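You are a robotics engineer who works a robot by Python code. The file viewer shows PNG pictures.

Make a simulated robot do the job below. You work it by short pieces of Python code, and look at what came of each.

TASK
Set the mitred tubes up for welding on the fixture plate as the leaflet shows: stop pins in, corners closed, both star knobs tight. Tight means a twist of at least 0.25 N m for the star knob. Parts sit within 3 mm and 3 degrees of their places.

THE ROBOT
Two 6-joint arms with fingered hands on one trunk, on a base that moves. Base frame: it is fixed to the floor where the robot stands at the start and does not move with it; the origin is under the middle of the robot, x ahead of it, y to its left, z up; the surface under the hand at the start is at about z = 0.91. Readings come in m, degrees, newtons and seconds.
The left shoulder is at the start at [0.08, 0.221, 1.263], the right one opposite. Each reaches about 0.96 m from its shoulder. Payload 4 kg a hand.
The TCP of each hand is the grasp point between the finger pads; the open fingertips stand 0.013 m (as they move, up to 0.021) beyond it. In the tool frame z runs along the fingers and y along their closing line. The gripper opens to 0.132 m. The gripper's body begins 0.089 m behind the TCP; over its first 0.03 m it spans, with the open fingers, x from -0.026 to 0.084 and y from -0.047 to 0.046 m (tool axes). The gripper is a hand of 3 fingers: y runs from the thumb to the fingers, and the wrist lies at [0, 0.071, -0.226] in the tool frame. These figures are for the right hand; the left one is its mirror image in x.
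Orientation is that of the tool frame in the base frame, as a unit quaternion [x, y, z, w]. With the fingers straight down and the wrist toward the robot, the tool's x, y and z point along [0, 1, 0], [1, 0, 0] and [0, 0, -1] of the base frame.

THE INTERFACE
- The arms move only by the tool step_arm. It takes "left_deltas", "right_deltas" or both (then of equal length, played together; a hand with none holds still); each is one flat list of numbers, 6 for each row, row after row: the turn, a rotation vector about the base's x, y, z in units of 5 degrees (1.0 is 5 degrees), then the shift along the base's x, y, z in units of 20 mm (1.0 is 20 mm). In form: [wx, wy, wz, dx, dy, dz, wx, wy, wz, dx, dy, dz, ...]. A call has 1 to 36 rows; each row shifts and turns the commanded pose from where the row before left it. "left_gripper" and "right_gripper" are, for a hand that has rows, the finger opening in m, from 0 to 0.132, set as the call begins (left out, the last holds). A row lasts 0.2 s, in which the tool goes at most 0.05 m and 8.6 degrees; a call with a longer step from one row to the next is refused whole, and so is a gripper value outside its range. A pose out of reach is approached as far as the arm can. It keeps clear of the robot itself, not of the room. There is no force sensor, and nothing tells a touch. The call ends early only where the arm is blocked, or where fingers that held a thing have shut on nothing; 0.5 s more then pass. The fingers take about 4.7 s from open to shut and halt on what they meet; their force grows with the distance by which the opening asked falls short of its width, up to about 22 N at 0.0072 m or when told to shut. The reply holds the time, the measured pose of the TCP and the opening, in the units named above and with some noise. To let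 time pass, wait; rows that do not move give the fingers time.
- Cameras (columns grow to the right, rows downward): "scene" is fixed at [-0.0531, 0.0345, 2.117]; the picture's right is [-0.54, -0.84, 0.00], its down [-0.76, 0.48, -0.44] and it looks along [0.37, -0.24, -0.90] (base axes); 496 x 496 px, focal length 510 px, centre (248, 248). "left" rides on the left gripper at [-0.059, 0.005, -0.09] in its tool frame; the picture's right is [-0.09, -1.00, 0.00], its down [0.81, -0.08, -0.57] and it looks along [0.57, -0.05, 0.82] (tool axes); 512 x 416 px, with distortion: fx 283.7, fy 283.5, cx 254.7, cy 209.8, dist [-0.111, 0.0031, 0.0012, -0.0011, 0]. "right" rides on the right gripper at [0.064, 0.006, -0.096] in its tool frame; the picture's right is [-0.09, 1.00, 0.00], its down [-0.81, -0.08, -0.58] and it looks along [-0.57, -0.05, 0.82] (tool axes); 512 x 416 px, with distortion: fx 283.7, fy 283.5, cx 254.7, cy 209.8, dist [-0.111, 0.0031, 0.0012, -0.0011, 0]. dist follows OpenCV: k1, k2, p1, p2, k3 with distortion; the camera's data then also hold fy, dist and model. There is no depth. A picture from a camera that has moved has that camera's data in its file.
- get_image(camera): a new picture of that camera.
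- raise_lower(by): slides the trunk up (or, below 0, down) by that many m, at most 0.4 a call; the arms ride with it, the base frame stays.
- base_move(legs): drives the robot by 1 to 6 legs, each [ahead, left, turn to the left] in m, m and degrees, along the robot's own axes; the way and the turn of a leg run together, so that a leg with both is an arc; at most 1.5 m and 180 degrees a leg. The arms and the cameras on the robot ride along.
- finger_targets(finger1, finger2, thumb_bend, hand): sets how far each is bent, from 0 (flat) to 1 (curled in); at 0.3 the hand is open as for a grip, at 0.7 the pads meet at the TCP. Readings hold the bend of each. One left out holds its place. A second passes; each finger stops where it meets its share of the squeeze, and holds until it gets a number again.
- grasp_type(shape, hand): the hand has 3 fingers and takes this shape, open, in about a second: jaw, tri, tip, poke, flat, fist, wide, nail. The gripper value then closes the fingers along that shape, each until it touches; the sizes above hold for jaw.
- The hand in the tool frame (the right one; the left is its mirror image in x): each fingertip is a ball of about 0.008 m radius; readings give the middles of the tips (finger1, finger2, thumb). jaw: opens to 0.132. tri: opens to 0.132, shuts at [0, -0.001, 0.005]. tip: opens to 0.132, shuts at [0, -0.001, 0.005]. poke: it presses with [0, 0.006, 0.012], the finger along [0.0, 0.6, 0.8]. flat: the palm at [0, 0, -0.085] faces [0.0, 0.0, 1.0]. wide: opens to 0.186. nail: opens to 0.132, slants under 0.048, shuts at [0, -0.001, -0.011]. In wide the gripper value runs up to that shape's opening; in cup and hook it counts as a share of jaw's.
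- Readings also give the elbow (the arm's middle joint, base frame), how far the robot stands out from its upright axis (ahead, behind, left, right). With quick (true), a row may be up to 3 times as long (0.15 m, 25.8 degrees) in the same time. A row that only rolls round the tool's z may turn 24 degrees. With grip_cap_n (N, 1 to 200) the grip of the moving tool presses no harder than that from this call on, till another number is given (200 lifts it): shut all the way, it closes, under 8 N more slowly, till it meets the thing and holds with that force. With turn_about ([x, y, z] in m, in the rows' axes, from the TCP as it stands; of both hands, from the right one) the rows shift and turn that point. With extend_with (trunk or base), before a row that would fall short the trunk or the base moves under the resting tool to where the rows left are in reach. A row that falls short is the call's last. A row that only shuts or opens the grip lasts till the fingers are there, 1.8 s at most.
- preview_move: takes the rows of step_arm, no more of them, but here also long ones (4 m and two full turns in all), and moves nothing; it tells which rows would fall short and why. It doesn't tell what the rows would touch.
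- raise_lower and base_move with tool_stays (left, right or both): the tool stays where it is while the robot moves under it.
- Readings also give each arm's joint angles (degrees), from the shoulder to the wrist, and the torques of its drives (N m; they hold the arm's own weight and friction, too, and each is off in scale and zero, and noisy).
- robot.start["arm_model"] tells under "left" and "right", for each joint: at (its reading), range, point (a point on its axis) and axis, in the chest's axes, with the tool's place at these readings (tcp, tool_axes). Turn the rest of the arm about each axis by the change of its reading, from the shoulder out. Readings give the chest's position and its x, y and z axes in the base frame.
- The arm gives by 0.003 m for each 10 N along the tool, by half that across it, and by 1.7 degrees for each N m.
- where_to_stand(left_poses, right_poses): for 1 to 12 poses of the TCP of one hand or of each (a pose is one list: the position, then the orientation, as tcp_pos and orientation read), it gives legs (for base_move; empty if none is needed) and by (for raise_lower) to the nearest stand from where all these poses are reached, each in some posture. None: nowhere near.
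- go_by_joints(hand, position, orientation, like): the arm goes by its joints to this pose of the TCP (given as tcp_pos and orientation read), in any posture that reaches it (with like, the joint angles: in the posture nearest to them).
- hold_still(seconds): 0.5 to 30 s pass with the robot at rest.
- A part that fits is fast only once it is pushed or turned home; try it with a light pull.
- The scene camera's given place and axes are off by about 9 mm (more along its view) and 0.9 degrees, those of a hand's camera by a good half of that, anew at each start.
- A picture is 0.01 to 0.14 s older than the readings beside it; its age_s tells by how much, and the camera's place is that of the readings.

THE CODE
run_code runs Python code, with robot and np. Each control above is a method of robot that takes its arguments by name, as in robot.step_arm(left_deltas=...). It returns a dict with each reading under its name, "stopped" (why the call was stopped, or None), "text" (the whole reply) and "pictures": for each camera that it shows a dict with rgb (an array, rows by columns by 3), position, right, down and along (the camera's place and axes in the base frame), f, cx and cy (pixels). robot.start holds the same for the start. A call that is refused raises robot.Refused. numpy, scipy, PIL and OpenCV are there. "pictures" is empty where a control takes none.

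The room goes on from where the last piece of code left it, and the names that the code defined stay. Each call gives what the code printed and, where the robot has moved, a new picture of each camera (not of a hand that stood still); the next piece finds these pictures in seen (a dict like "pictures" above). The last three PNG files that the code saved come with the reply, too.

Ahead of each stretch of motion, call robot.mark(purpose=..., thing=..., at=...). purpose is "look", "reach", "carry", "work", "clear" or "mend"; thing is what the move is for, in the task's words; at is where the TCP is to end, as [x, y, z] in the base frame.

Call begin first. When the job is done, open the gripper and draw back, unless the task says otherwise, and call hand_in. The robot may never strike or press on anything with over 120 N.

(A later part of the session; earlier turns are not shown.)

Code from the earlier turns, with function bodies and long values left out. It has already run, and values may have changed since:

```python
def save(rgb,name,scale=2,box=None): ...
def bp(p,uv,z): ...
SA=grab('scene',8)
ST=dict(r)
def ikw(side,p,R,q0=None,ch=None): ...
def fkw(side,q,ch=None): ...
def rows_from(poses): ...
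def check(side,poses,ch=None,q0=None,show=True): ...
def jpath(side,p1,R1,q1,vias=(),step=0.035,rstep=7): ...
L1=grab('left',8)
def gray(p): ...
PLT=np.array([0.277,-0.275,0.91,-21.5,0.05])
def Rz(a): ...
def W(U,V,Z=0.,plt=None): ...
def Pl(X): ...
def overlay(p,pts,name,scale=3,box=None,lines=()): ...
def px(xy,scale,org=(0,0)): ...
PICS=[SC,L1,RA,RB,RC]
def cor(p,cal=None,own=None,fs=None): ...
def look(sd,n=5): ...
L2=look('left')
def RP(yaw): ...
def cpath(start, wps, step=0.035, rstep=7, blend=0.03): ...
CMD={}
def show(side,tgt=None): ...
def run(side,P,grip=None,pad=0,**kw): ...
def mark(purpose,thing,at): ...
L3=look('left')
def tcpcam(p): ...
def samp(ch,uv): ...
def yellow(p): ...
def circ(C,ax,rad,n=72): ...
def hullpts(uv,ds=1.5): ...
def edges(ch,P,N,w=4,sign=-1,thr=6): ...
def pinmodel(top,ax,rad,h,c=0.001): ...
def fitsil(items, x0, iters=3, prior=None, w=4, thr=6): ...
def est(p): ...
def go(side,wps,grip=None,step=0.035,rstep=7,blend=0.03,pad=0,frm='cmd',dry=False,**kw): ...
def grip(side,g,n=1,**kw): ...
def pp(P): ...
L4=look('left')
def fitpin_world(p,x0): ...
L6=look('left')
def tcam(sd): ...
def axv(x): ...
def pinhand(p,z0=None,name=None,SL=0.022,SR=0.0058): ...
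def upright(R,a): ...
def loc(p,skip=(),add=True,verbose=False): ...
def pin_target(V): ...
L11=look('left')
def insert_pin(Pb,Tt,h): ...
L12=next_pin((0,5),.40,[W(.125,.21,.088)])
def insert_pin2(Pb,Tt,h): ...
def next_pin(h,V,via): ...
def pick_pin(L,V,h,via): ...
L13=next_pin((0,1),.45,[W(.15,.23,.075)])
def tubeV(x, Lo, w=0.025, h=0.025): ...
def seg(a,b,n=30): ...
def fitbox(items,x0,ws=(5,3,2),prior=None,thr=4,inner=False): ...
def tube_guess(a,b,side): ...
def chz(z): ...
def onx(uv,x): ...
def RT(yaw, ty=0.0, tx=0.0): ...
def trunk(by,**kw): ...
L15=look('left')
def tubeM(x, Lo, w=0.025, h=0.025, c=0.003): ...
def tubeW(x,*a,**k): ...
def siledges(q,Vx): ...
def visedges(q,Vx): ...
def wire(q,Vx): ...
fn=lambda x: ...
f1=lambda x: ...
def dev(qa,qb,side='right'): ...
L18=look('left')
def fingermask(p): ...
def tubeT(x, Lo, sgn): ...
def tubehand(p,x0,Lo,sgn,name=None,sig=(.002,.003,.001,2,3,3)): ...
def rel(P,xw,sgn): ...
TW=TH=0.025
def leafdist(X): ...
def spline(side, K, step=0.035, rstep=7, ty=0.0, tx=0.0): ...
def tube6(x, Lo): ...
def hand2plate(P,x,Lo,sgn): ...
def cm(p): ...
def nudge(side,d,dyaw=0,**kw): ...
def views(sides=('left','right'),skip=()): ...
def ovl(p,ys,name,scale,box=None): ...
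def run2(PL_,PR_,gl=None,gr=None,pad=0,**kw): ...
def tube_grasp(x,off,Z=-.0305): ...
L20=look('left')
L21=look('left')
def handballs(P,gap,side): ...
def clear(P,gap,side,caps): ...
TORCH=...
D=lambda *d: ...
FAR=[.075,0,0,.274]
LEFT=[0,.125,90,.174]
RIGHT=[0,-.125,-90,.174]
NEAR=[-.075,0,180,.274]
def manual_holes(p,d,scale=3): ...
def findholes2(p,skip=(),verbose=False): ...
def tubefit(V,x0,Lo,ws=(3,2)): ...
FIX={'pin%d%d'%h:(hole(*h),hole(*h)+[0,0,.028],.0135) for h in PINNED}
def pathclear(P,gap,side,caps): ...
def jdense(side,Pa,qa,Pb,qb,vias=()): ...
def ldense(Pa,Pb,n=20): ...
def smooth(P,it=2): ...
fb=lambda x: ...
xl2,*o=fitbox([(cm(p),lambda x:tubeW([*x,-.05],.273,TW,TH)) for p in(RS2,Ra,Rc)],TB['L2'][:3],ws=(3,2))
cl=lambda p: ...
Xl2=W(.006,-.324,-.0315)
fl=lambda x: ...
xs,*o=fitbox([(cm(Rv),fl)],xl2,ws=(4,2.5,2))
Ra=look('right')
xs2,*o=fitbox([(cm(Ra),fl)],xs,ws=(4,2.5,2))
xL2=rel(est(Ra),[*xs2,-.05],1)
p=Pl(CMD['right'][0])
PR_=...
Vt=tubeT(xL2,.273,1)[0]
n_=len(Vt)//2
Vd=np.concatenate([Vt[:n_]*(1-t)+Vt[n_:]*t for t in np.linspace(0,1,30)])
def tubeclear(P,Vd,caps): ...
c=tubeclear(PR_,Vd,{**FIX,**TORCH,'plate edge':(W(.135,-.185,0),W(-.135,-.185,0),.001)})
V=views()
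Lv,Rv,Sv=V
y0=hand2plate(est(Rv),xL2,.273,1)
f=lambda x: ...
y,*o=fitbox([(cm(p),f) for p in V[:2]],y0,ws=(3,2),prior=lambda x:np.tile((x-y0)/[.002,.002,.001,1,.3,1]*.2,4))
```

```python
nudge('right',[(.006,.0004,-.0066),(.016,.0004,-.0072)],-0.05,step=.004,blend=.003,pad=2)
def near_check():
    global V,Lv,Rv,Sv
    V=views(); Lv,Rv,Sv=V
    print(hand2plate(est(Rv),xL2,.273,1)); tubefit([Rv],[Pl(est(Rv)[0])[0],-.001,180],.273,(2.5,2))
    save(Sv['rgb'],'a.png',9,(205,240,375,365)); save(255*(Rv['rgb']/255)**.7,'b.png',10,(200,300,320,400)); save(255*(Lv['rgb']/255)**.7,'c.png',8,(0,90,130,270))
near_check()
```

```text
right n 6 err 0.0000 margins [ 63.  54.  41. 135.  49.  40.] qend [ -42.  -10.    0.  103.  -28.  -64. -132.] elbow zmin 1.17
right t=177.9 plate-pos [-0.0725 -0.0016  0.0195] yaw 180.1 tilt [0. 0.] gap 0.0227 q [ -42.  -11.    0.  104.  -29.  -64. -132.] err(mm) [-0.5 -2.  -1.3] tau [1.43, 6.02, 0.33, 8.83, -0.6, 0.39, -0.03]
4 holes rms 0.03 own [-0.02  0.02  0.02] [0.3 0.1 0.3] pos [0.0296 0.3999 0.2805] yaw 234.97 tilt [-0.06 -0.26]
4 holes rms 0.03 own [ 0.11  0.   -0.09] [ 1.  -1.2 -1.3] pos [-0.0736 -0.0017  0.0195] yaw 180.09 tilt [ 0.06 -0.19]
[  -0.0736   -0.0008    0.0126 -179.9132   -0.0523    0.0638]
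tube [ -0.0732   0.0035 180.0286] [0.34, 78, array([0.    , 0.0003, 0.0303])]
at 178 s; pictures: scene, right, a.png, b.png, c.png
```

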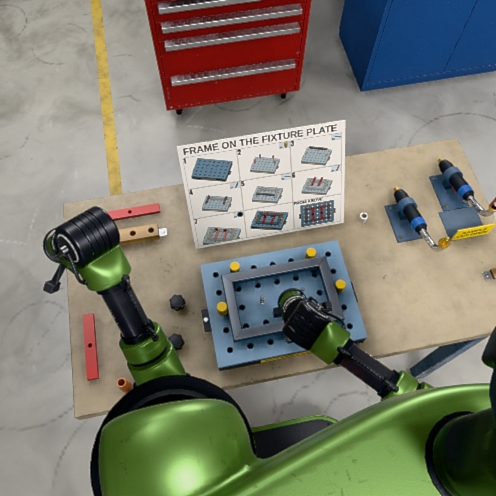

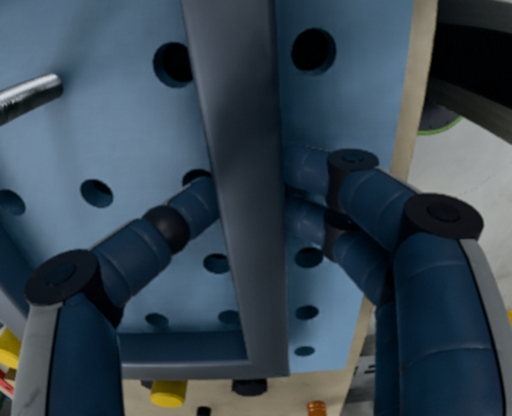

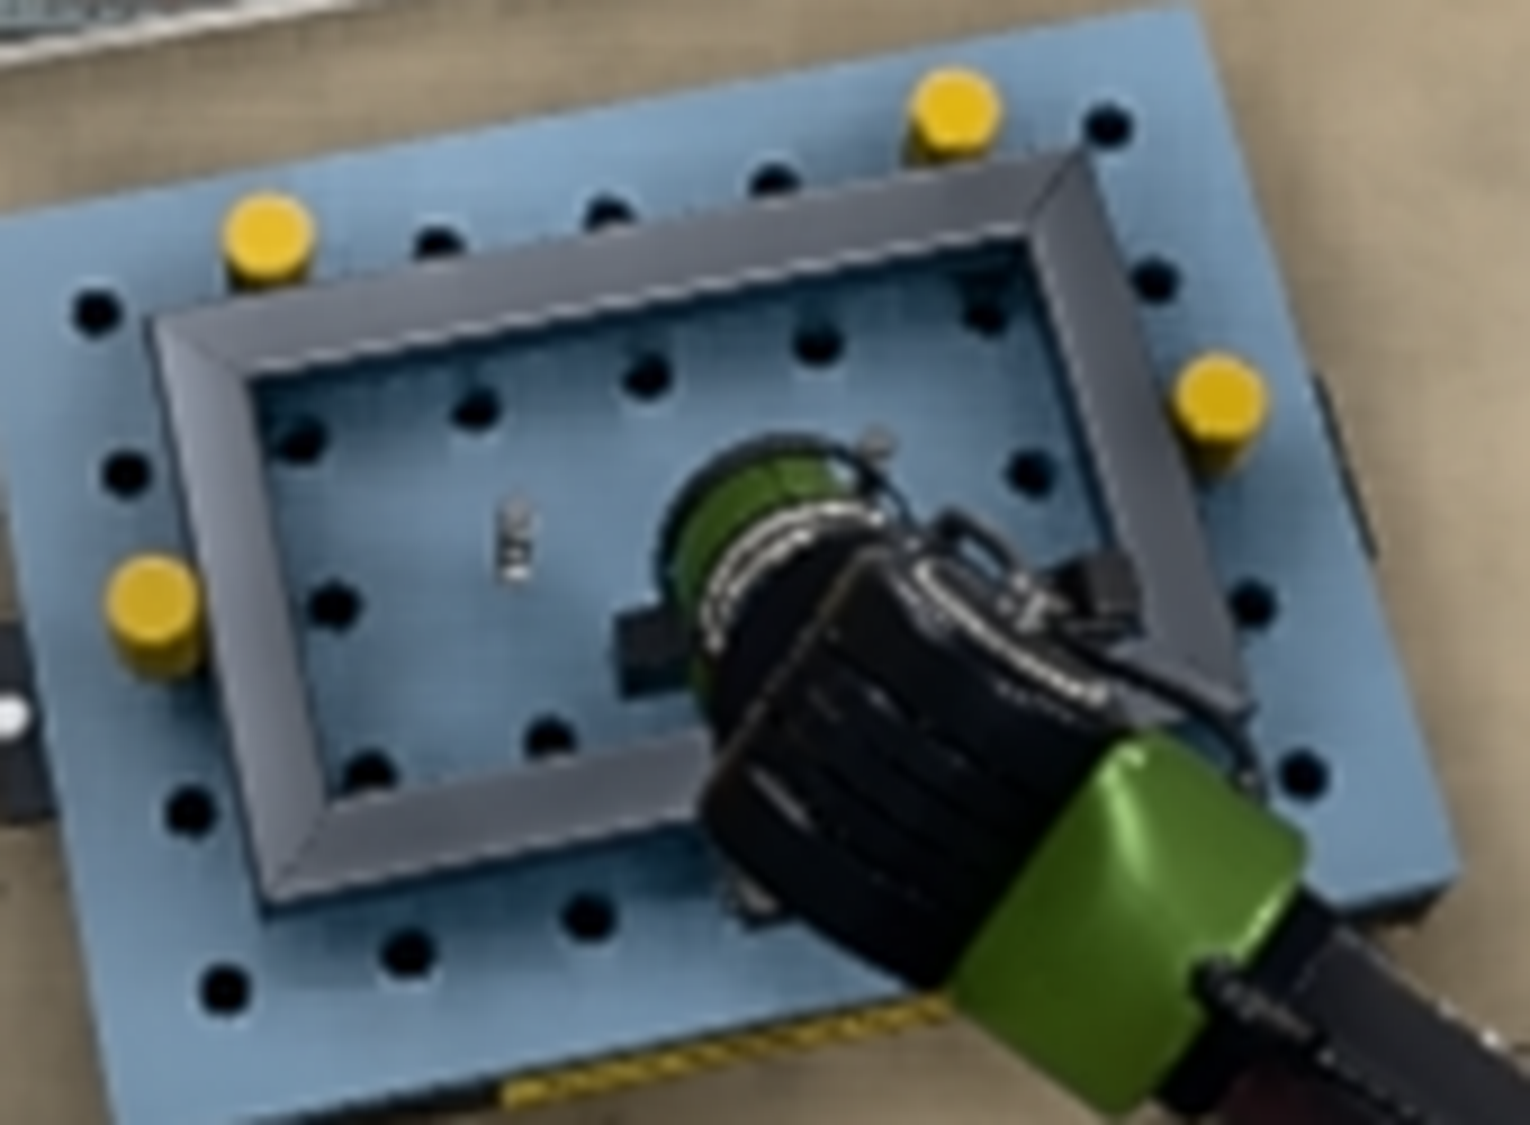

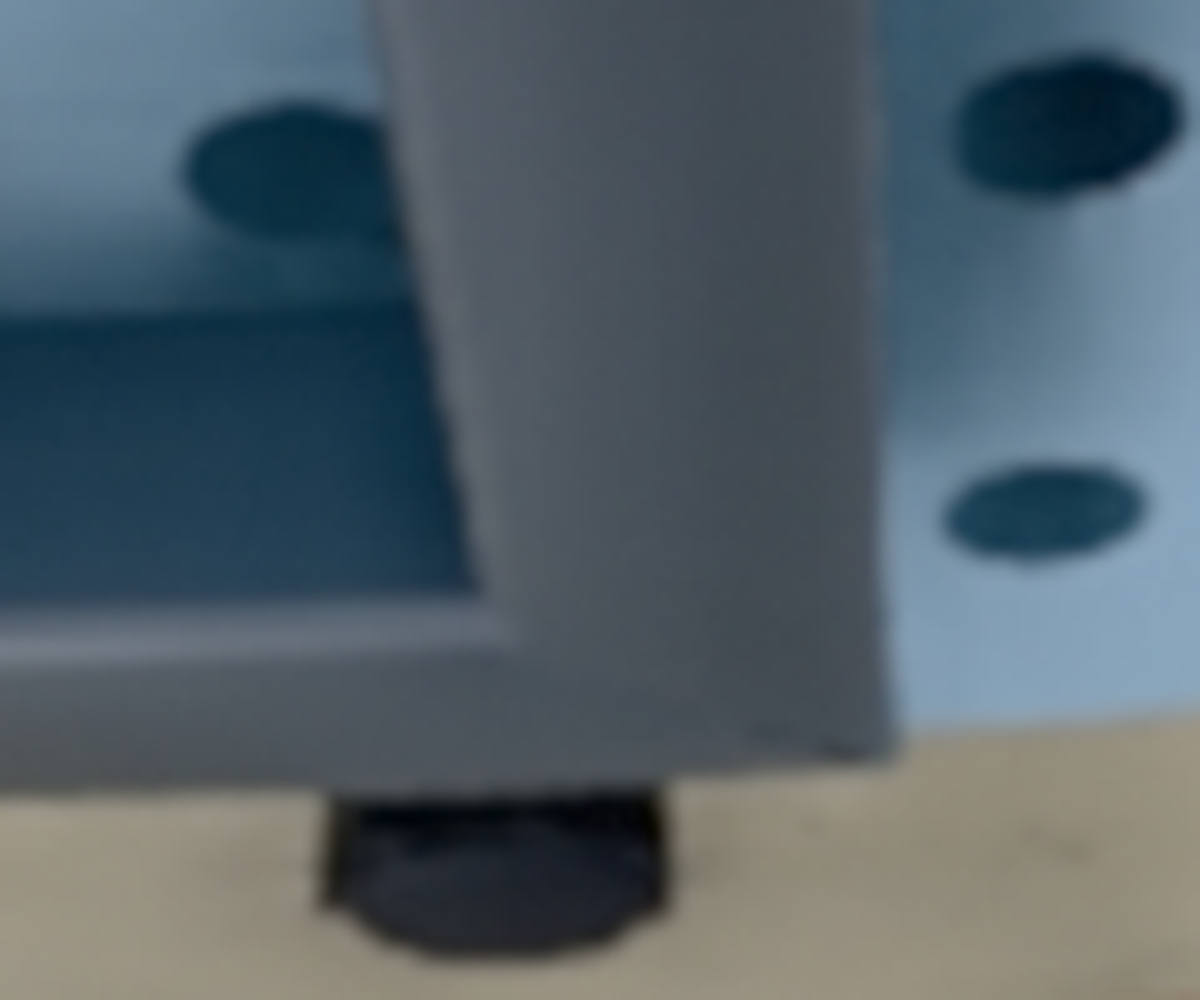

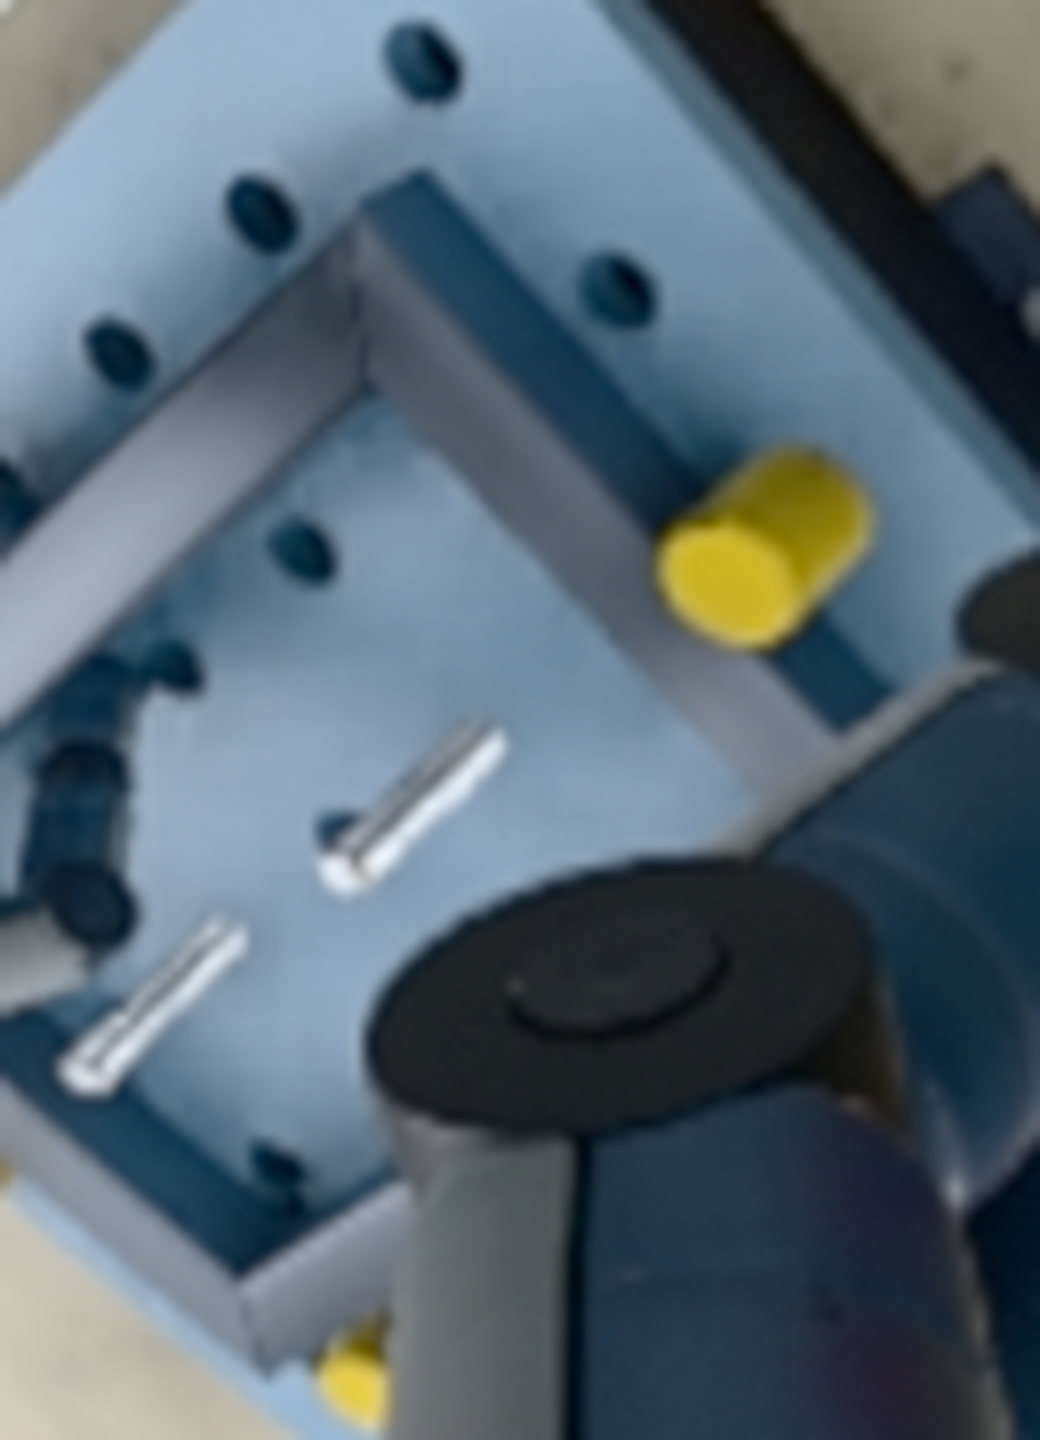

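```python
nudge('right',[(-.0003,0,-.0008)],step=.002)
X,R=CMD['right']; mark('clear','long tube',X+[0,0,.08])
grip('right',0.042)
near_check()
```

```text
right n 1 err 0.0000 margins [ 65.  56.  44. 136.  51.  40.] qend [ -42.  -10.    0.  103.  -28.  -64. -132.] elbow zmin 1.17
right t=178.7 plate-pos [-0.0741 -0.0025  0.0186] yaw 180.1 tilt [0. 0.] gap 0.0227 q [ -43.  -11.    0.  104.  -29.  -64. -132.] err(mm) [-1.8 -2.9 -1.4] tau [1.75, 5.88, 0.36, 8.54, -0.43, 0.24, -0.09]
right t=180.0 plate-pos [-0.0743 -0.0028  0.0191] yaw 180.1 tilt [0. 0.] gap 0.0402 q [ -42.  -11.    0.  104.  -29.  -64. -132.] err(mm) [-2.  -3.2 -0.9] tau [1.26, 4.58, 0.21, 6.58, -0.33, 0.12, -0.05]
[[0.0116, 0.0273, 0.0058], [-0.0123, 0.0274, 0.0047], [-0.0009, -0.0301, 0.0039]]
4 holes rms 0.05 own [-0.02  0.03 -0.02] [0.3 0.  0.1] pos [0.0293 0.4    0.2805] yaw 235.01 tilt [-0.06 -0.27]
6 holes rms 0.07 own [ 0.06 -0.01 -0.11] [ 0.4  0.2 -1.8] pos [-0.0749 -0.0024  0.0196] yaw 180.07 tilt [ 0.08 -0.23]
[  -0.0749   -0.0014    0.0126 -179.9263   -0.0379    0.1028]
tube [ -0.0743  -0.002  179.6712] [0.22, 87, array([0.0001, 0.0002, 0.0406])]
at 180 s; pictures: scene, right, a.png, b.png, c.png
```

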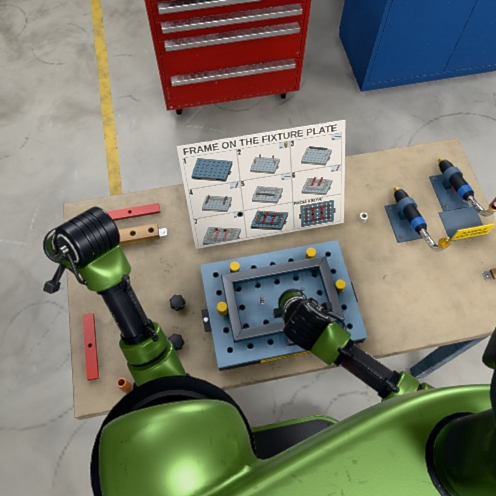

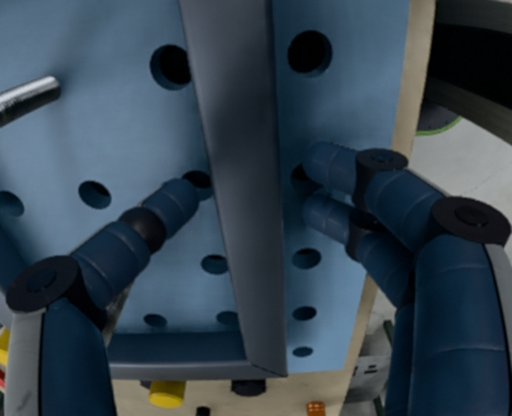

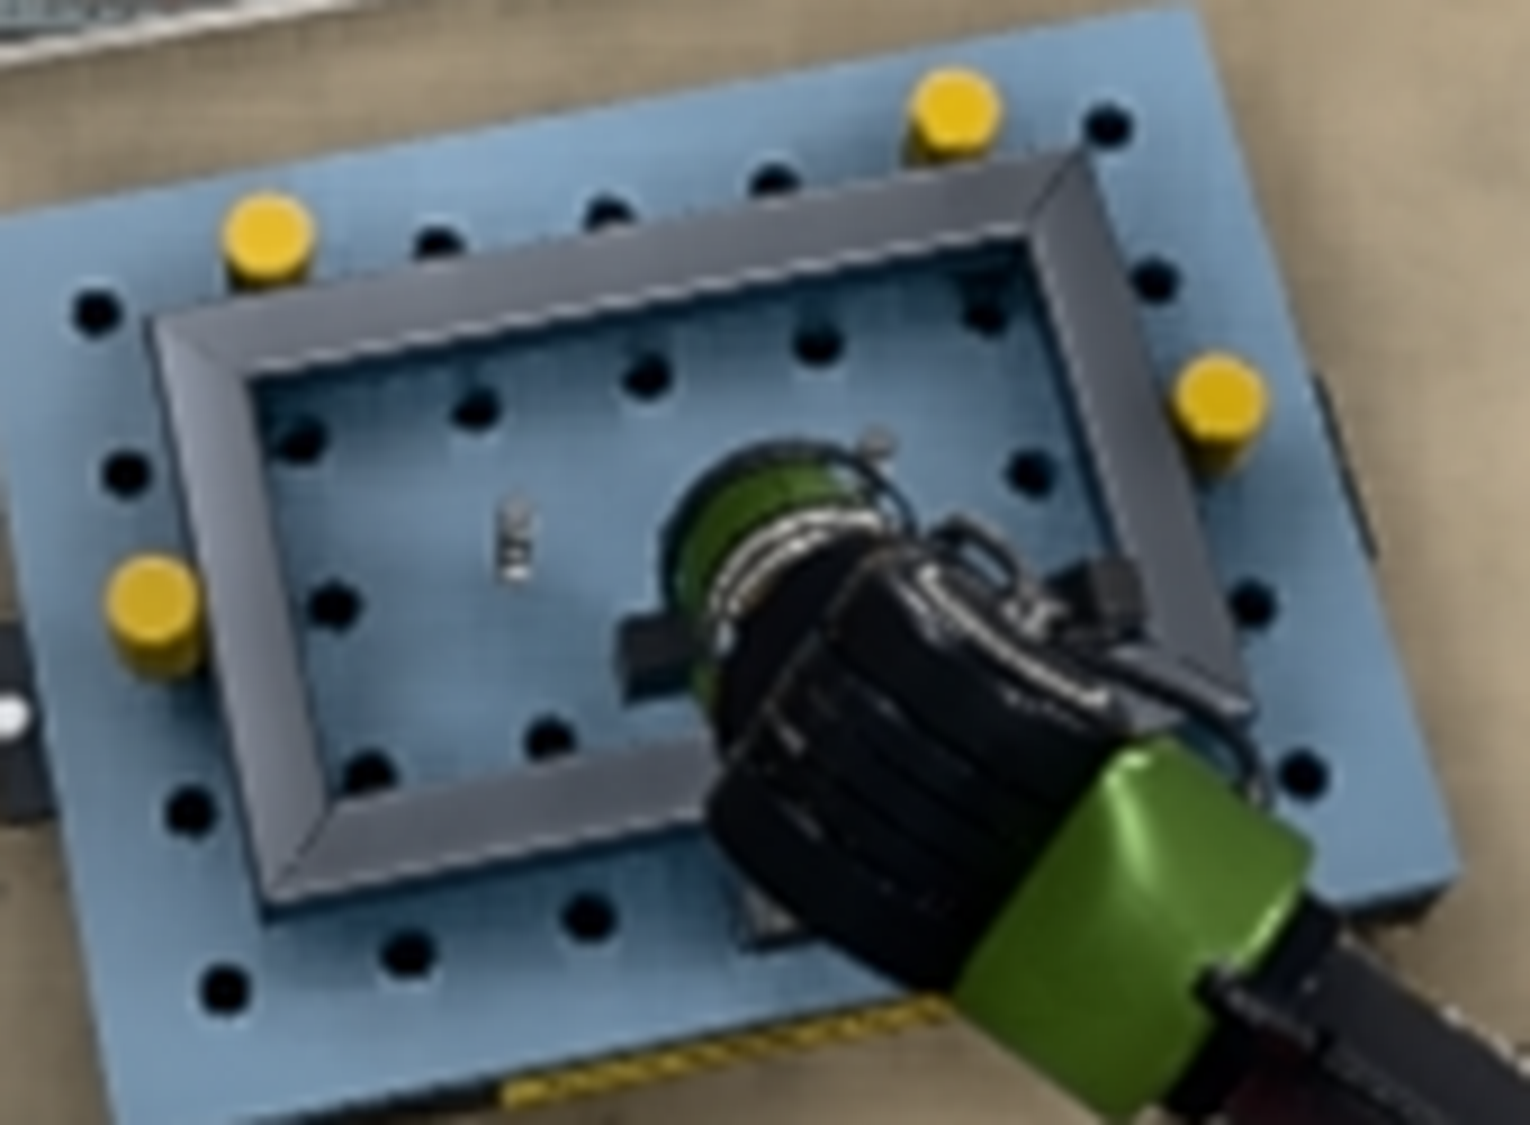

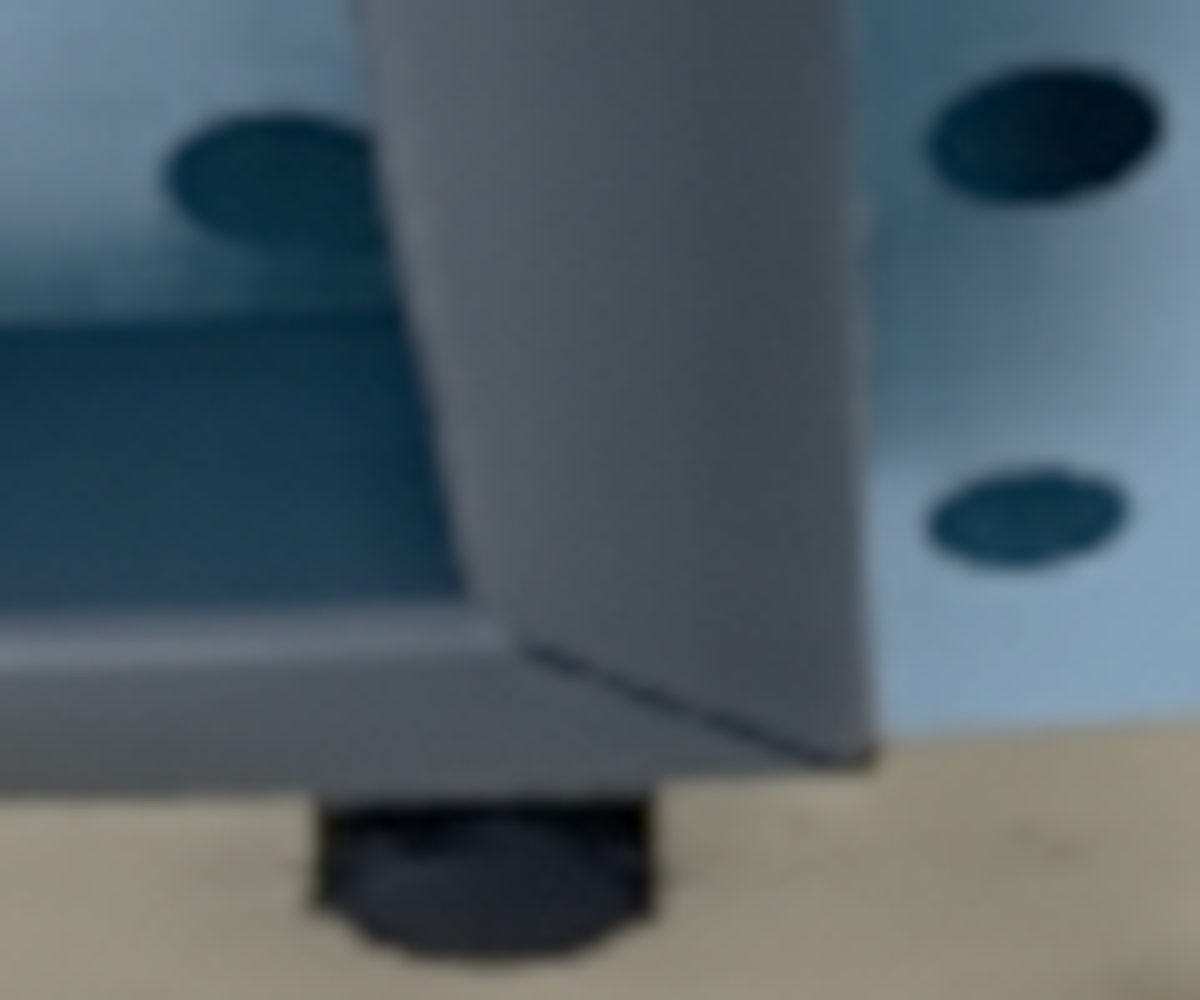

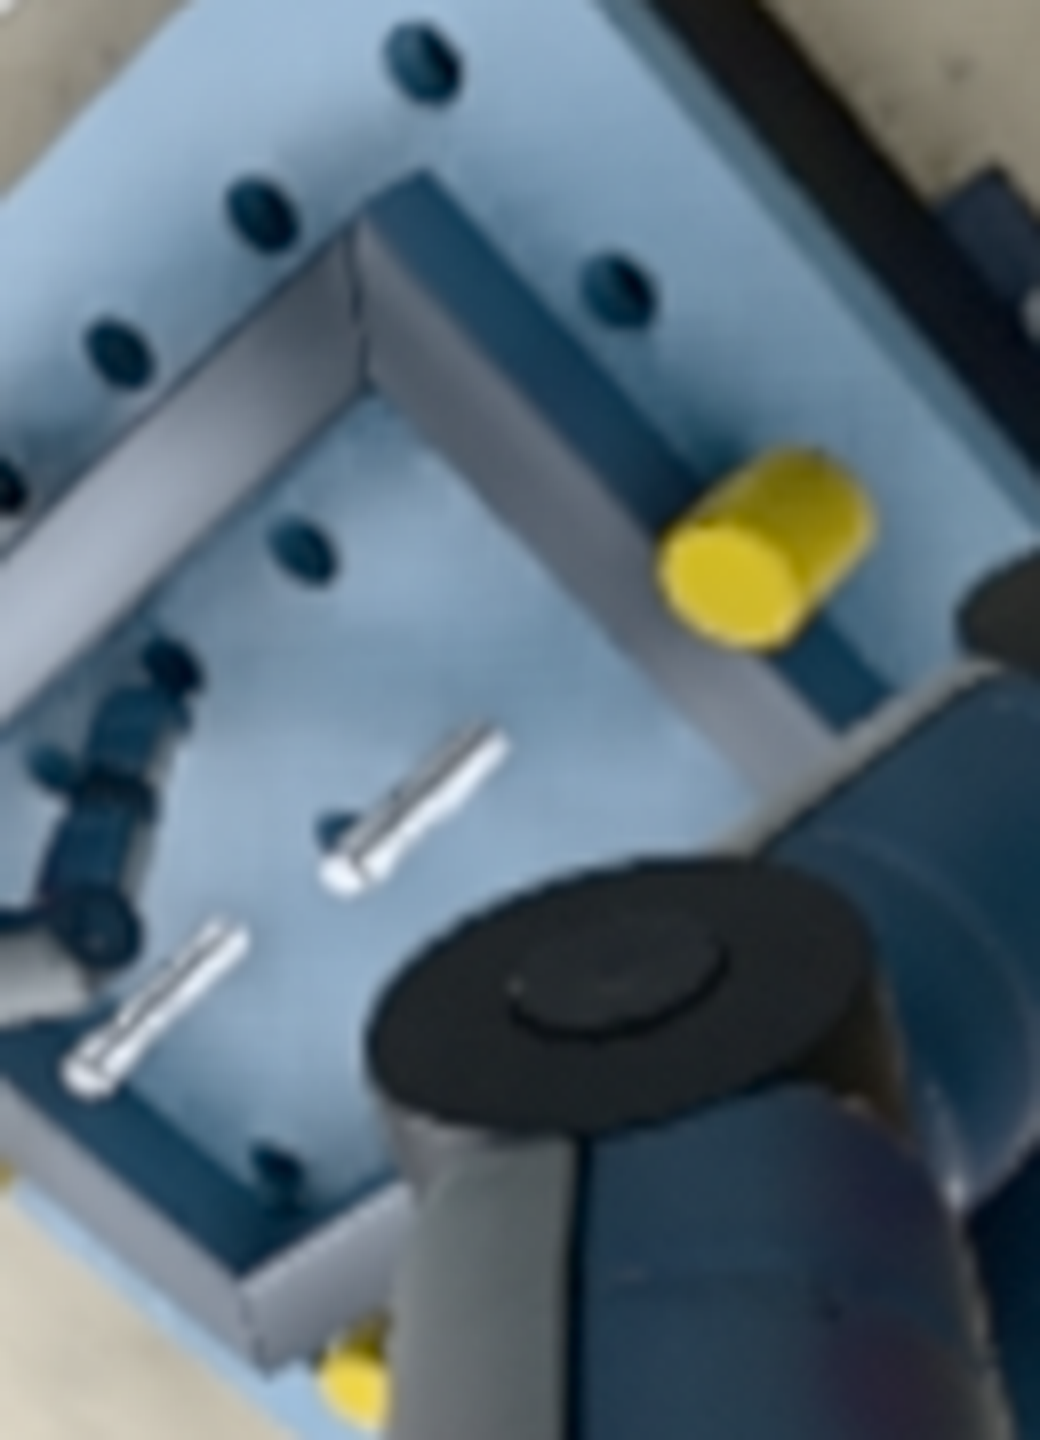

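```python
def barV(x,L_,w,h):
    b=np.array([[w/2,L_/2],[w/2,-L_/2],[-w/2,-L_/2],[-w/2,L_/2]]); X=np.array([[*p,z] for z in(0,h) for p in b])@Rz(x[2]).T+[x[0],x[1],x[3]]
    return PLT[:3]+X@Rz(PLT[3]).T
def redq(p):
    q=cm(p); c=np.asarray(p['rgb'],float); g=100*(c[...,0]-(c[...,1]+c[...,2])/2)/(c.sum(2)/3+40); q['rgb']=np.repeat(np.minimum(g,60)[...,None],3,2); return q
fb1=lambda x:barV([*x[:3],x[6]],*x[3:6])
xb1,*o=fitbox([(cm(p),fb1) for p in(SA,L1,L2,L3,L4,L6,L11,L12,L13)],[.351,.353,0,.17,.028,.012,-.05],ws=(4,3,2),inner=True); print(xb1,o)
c2=Pl(bp(cor(SA),px((239,991),6,(50,180)),PLT[2]-.038)); print(c2)
fb2=lambda x:barV([*x[:3],xb1[6]],*xb1[3:6])
xb2,*o=fitbox([(cm(p),fb2) for p in(SA,L15,L18,L20,L21,Lv)],[c2[0],c2[1],91],ws=(5,3,2),inner=True); print(xb2,o)
overlay(L4,[],'a.png',5,(280,30,512,290),lines=wire(cor(L4),fb1(xb1))); overlay(L21,[],'b.png',6,(260,0,400,120),lines=wire(cor(L21),fb2(xb2)))
for z in(1.55,1.585):
  for nm,X,yw in(('bar2',W(xb2[0],xb2[1],-.036),xb2[2]+180),('L hover',W(0,.05,.075),270),('L',W(0,.05,.039),270),('R hover',W(0,-.05,.075),270)):
    print(z,nm,*ikw('left',X,RT(yw,2.5),None,chz(z)))
for z in(1.34,1.36,1.38):
  for ty in(0,2.5): print(z,ty,*ikw('left',W(xb1[0],xb1[1],-.036),RT(180+xb1[2],ty),[10,50,0,30,10,-40,160],chz(z)))
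```

```text
[ 0.351   0.3533 -0.1384  0.1659  0.0266  0.0112 -0.0469] [0.35, 1452, array([0.0001, 0.    , 0.0254, 0.0001, 0.0001, 0.0001, 0.0001])]
[-0.0094  0.4889 -0.038 ]
[-0.0072  0.488  90.1108] [0.5, 769, array([0.0001, 0.0001, 0.0716])]
1.55 bar2 [  28.5156    6.8992    0.       75.9546  -35.6141  -67.5952 -108.564 ] 8.968100940422724e-16
1.55 L hover [ -32.3284   10.1215    0.       90.4593  -35.4266 -118.064   -69.4848] 4.484050470211362e-16
1.55 L [ -32.3314    9.9892    0.       84.6324  -33.8018 -113.1593  -65.7296] 1.066334393690002e-15
1.55 R hover [ -41.8658   19.9195    0.       76.8469  -31.3095 -120.0798  -58.0753] 1.0746328409755568e-15
1.585 bar2 [  28.5198    8.6702    0.       67.6177  -37.4412  -62.3138 -104.2556] 4.996003610813204e-16
1.585 L hover [ -32.3313    9.9849    0.       84.8046  -33.8419 -113.2987  -65.8314] 3.927683650008203e-16
1.585 L [ -32.3341   10.4485    0.       78.1833  -32.5639 -108.1461  -62.2247] 6.56963393605138e-16
1.585 R hover [ -41.869    20.1813    0.       70.6234  -29.7298 -114.944   -54.6596] 9.047476856080843e-16
1.34 0 [ 11.0268  54.6244   0.      32.4797   9.2362 -48.0583 165.5138] 2.3526569189489227e-06
1.34 2.5 [ 10.8704  59.7294   0.      22.7764   8.9223 -45.9129 165.3193] 7.631521572941402e-16
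1.36 0 [ 11.0276  56.8465   0.      24.6624  10.1706 -42.543  164.1864] 2.9656305566347235e-07
1.36 2.5 [ 10.868   63.2683   0.      12.1212  10.2575 -38.618  163.5151] 0.009752720686220961
1.38 0 [ 11.0248  61.3076   0.      12.1209  12.1748 -34.3855 161.6298] 0.008437504284735841
1.38 2.5 [ 10.862   61.6988   0.      12.1208  10.704  -36.5444 162.9482] 0.028998810967512053
at 180 s; pictures: a.png, b.png
```

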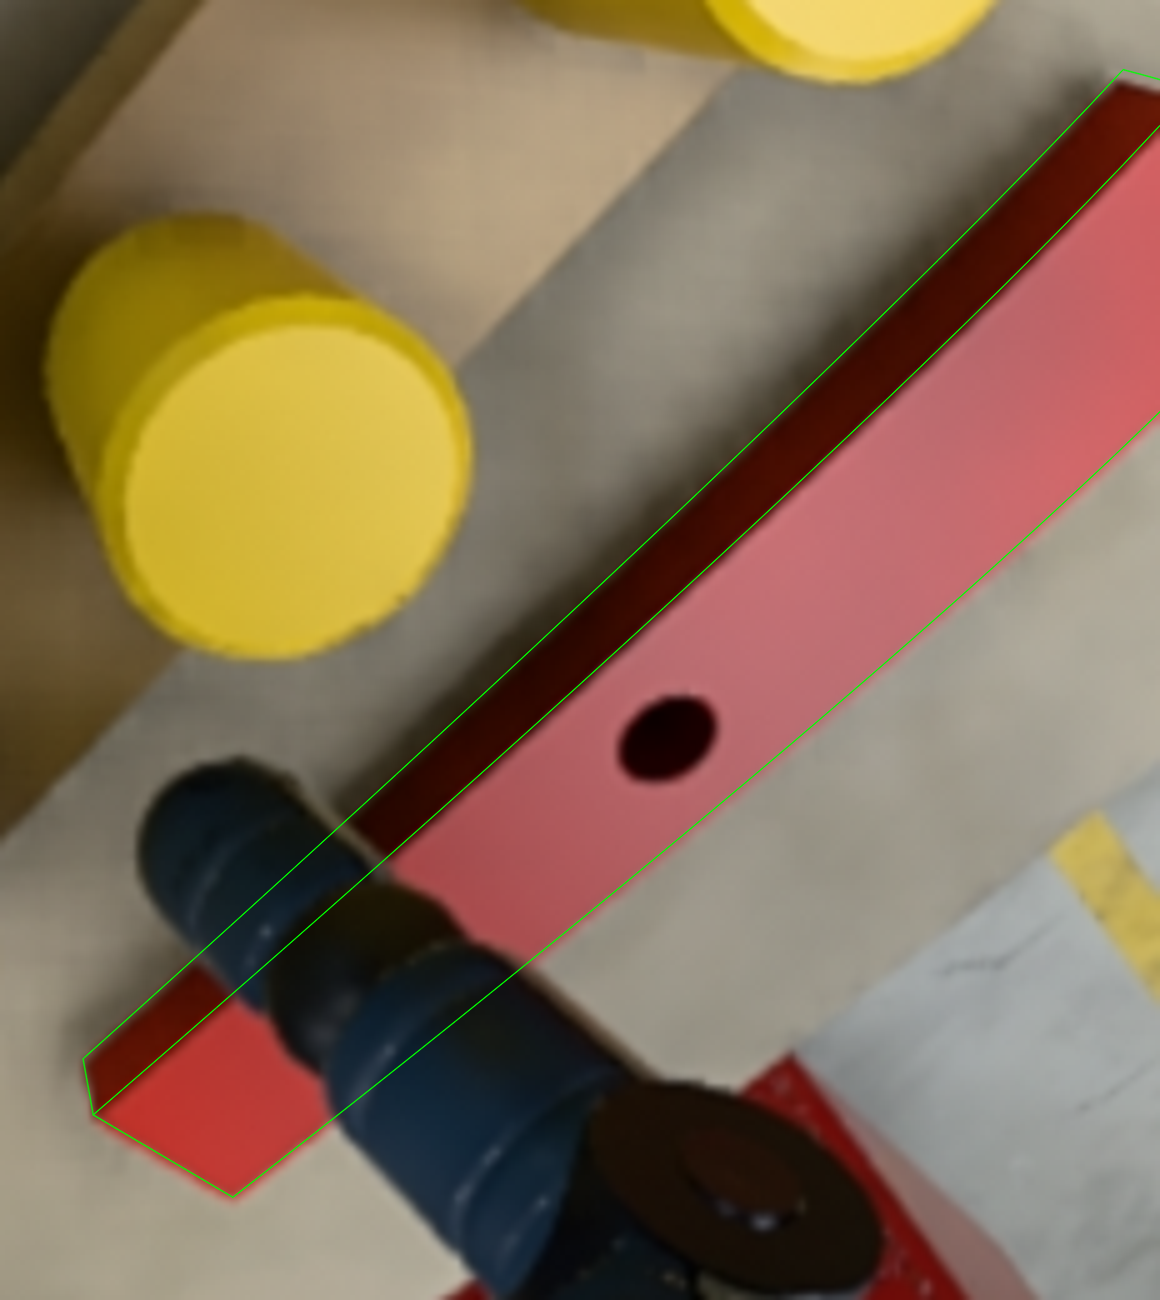

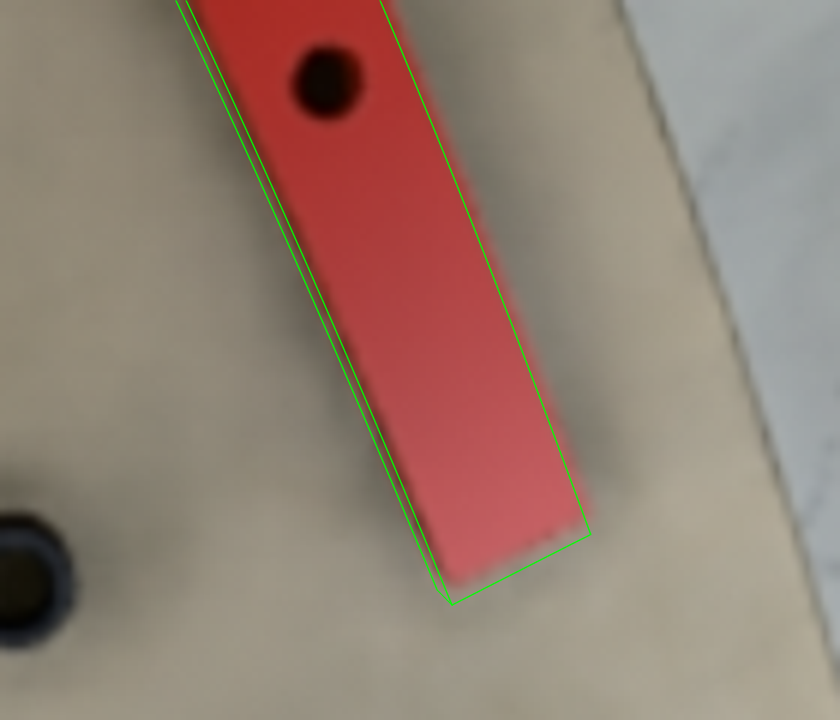

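```python
BL_,BW,BH=.165,.026,.012
qg=[20,20,0,60,30,-100,70]
for z in(1.549,1.585):
  for X,yw in((W(-.008,.489,-.036),90),(W(-.008,.489,0),90),(W(-.008,.489,.04),90),(W(0,.42,.04),95),(W(0,.3,.08),95),(W(0,.05,.08),90),(W(0,-.05,.08),90)):
    print(z,Pl(X),*ikw('left',X,RT(yw,2.),qg,chz(z)))
for z,Z in((1.549,.24),(1.35,.04),(1.549,.1)):
    q,e=ikw('right',W(-.07,-.275,Z),RT(142),None,chz(z)); print(q,e,Pl(fkw('right',q,chz(z))[2][3]))
```

```text
1.549 [-0.008  0.489 -0.036] [  41.5805   19.4645    0.       58.8271   28.4417 -103.7482   49.4102] 6.004449063730082e-16
1.549 [-0.008  0.489  0.   ] [  41.5757   17.7073    0.       67.6018   29.4726 -109.8882   52.9626] 6.004449063730082e-16
1.549 [-0.008  0.489  0.04 ] [  41.5704   16.7979    0.       75.6263   30.9953 -116.0354   56.8572] 3.7238012298709097e-16
1.549 [0.   0.42 0.04] [  34.6678   10.1792    0.       84.6356   35.2116 -111.5194   69.1506] 6.231111271582837e-16
1.549 [0.   0.3  0.08] [  20.0378    2.0506    0.      101.272    39.1582 -109.5036   86.9182] 1.1657341758564144e-15
1.549 [0.   0.05 0.08] [-16.9995   2.1665   0.     101.129   35.9919 -90.172  111.8526] 1.0183166650441783e-15
1.549 [-0.   -0.05  0.08] [-29.6928   8.319    0.      93.6773  32.5577 -82.1097 121.3708] 5.282681600680761e-16
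1.585 [-0.008  0.489 -0.036] [ 41.5853  22.5919   0.      47.5543  27.7506 -96.5621  45.5112] 6.231111271582837e-16
1.585 [-0.008  0.489  0.   ] [  41.5805   19.4645    0.       58.8271   28.4417 -103.7482   49.4102] 6.004449063730082e-16
1.585 [-0.008  0.489  0.04 ] [  41.5752   17.5723    0.       68.4743   29.6067 -110.5296   53.3506] 7.065416064076988e-16
1.585 [0.   0.42 0.04] [  34.6723   10.6407    0.       78.0163   34.005  -106.4514   65.4486] 4.199036637297581e-06
1.585 [0.   0.3  0.08] [  20.0412    1.6588    0.       95.7091   38.0084 -104.8492   83.0292] 1.6653345369377348e-16
1.585 [0.   0.05 0.08] [-17.0013   1.7766   0.      95.5647  36.1279 -85.3563 108.3474] 1.0265811539126828e-15
1.585 [-0.   -0.05  0.08] [-29.6958   8.0481   0.      88.0157  33.1466 -77.123  118.1027] 1.2154161491413628e-15
[   4.2211   -9.42      0.      141.7955  -20.8593  -96.9561 -155.8941] 1.6653345369377348e-16 [-0.4026 -0.2089  0.2627]
[   4.221    -9.5361    0.      141.6957  -20.8501  -96.7544 -155.8167] 4.996003610813204e-16 [-0.4033 -0.2089  0.0637]
[   4.2185  -18.9533    0.      124.1943  -21.8664  -71.623  -146.0401] 4.710277376051325e-16 [-0.4644 -0.2039  0.2717]
at 180 s; pictures: none, as the robot has not moved
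```

```python
CMD['right']=(est(Rv)[0],CMD['right'][1]); CMD['left']=(est(Lv)[0],CMD['left'][1]); p=Pl(CMD['right'][0])
PR_=spline('right',[(*p,180),(p[0],-.004,.085,179),(-.03,-.15,.2,163),(.02,-.275,.26,150)],step=.035); ok1=check('right',PR_)
Xb2=W(-.009,.4892,-.0345); B=(Xb2+[0,0,.03],RT(90.1,2.5))
qb,e=ikw('left',*B,qg); qa=np.array(ST['left_joint angles'])
via=qa+np.array([.6,.5,0,.5,.6,0,.65])*(qb-qa); via[5]=-100
PL=jpath('left',*B,qb,[via],step=.04,rstep=7.6); ok2=check('left',PL); print(np.array([Pl(p) for p,_ in PL])[::3])
NOZ={'nozzle':(W(-.131,.4075,-.05),W(-.131,.4075,.02),.014)}
pathclear(PL,.045,'left',NOZ); pathclear(PR_,.09,'right',{**FIX,**TORCH})
print(robot.preview_move(left_deltas=rows_from(PL)[:216])['text'])
```

```text
right n 14 err 0.0000 margins [ 65.  55.  14. 136.  17.   9.] qend [   4.    5.    0.  130.  -16.  -98. -163.] elbow zmin 1.17
left n 35 err 0.0000 margins [ 65.  79.  23. 135.   6.  17.] qend [  42.   17.    0.   68.   29. -109.   53.] elbow zmin 1.19
[[0.0303 0.4004 0.2793]
 [0.043  0.3948 0.2752]
 [0.0698 0.3865 0.2689]
 [0.1068 0.3847 0.2622]
 [0.1388 0.3973 0.2537]
 [0.1601 0.4231 0.2382]
 [0.1676 0.4569 0.2124]
 [0.1596 0.4917 0.176 ]
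 [0.1321 0.5155 0.1255]
 [0.0867 0.5208 0.0687]
 [0.0359 0.5089 0.0235]
 [0.002  0.4947 0.0014]]
{} leaf 0.279
{} leaf 0.219
every row is in reach
left fingertips at the last pose, as now bent (base frame): [[0.457, 0.212, 0.904], [0.435, 0.22, 0.903], [0.424, 0.159, 0.902]]
at 180 s; pictures: scene
```

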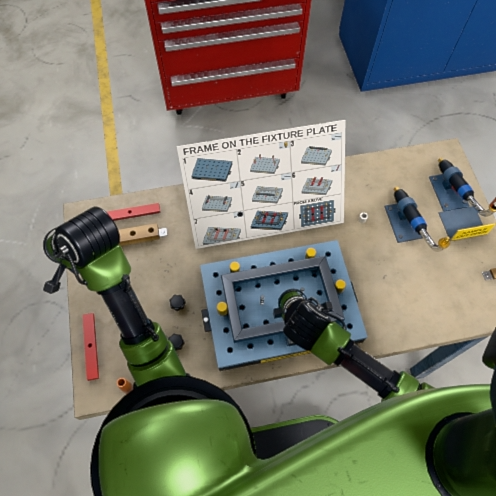

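```python
mark('reach','clamp bar',Xb2)
r=run2(PL,PR_,gr=0.132,pad=1); assert not r['stopped']
V=views(); Lv,Rv,Sv=V; print(pp(est(Lv))); LB2=Lv
fb=lambda x:barV(x,BL_,BW,BH)
xs,*o=fitbox([(redq(Lv),fb)],[-.009,.4892,90.1,-.049],ws=(8,5,3,2),thr=3); print(xs,o)
overlay(Lv,[],'a.png',2,lines=wire(cor(Lv),fb(xs))); ovl(Sv,[FAR,LEFT,RIGHT,NEAR],'b.png',9,(205,240,375,365)); save(Rv['rgb'],'c.png',3)
SF,RF=Sv,Rv
```

```text
left t=188.1 plate-pos [-0.0082  0.4897 -0.003 ] yaw 90.3 tilt [0.2 2.6] gap 0.0454 q [  42.   17.    0.   69.   29. -110.   53.] err(mm) [0.8 0.5 1.5] tau [-0.25, 17.87, -1.04, 7.21, 0.1, -0.47, 0.08]
right t=188.1 plate-pos [ 0.0192 -0.2735  0.2597] yaw 150.1 tilt [-0.3 -0.1] gap 0.1315 q [   4.    5.    0.  131.  -16.  -98. -163.] err(mm) [-0.8  1.5 -0.3] tau [1.31, 8.44, 0.38, 5.52, -0.14, 0.29, -0.04]
no holes
10 holes rms 0.10 own [ 0.05 -0.01 -0.01] [-0.3 -0.8 -1.6] pos [ 0.0208 -0.2729  0.2594] yaw 150.06 tilt [-0.29 -0.12]
pos [-0.01    0.4879 -0.0033] yaw 90.28 tilt [0.07 2.64]
[-0.0012  0.4862 89.9654 -0.0403] [0.2, 121, array([0.0004, 0.    , 0.0441, 0.0003])]
at 188 s; pictures: scene, right, left, a.png, b.png, c.png
```

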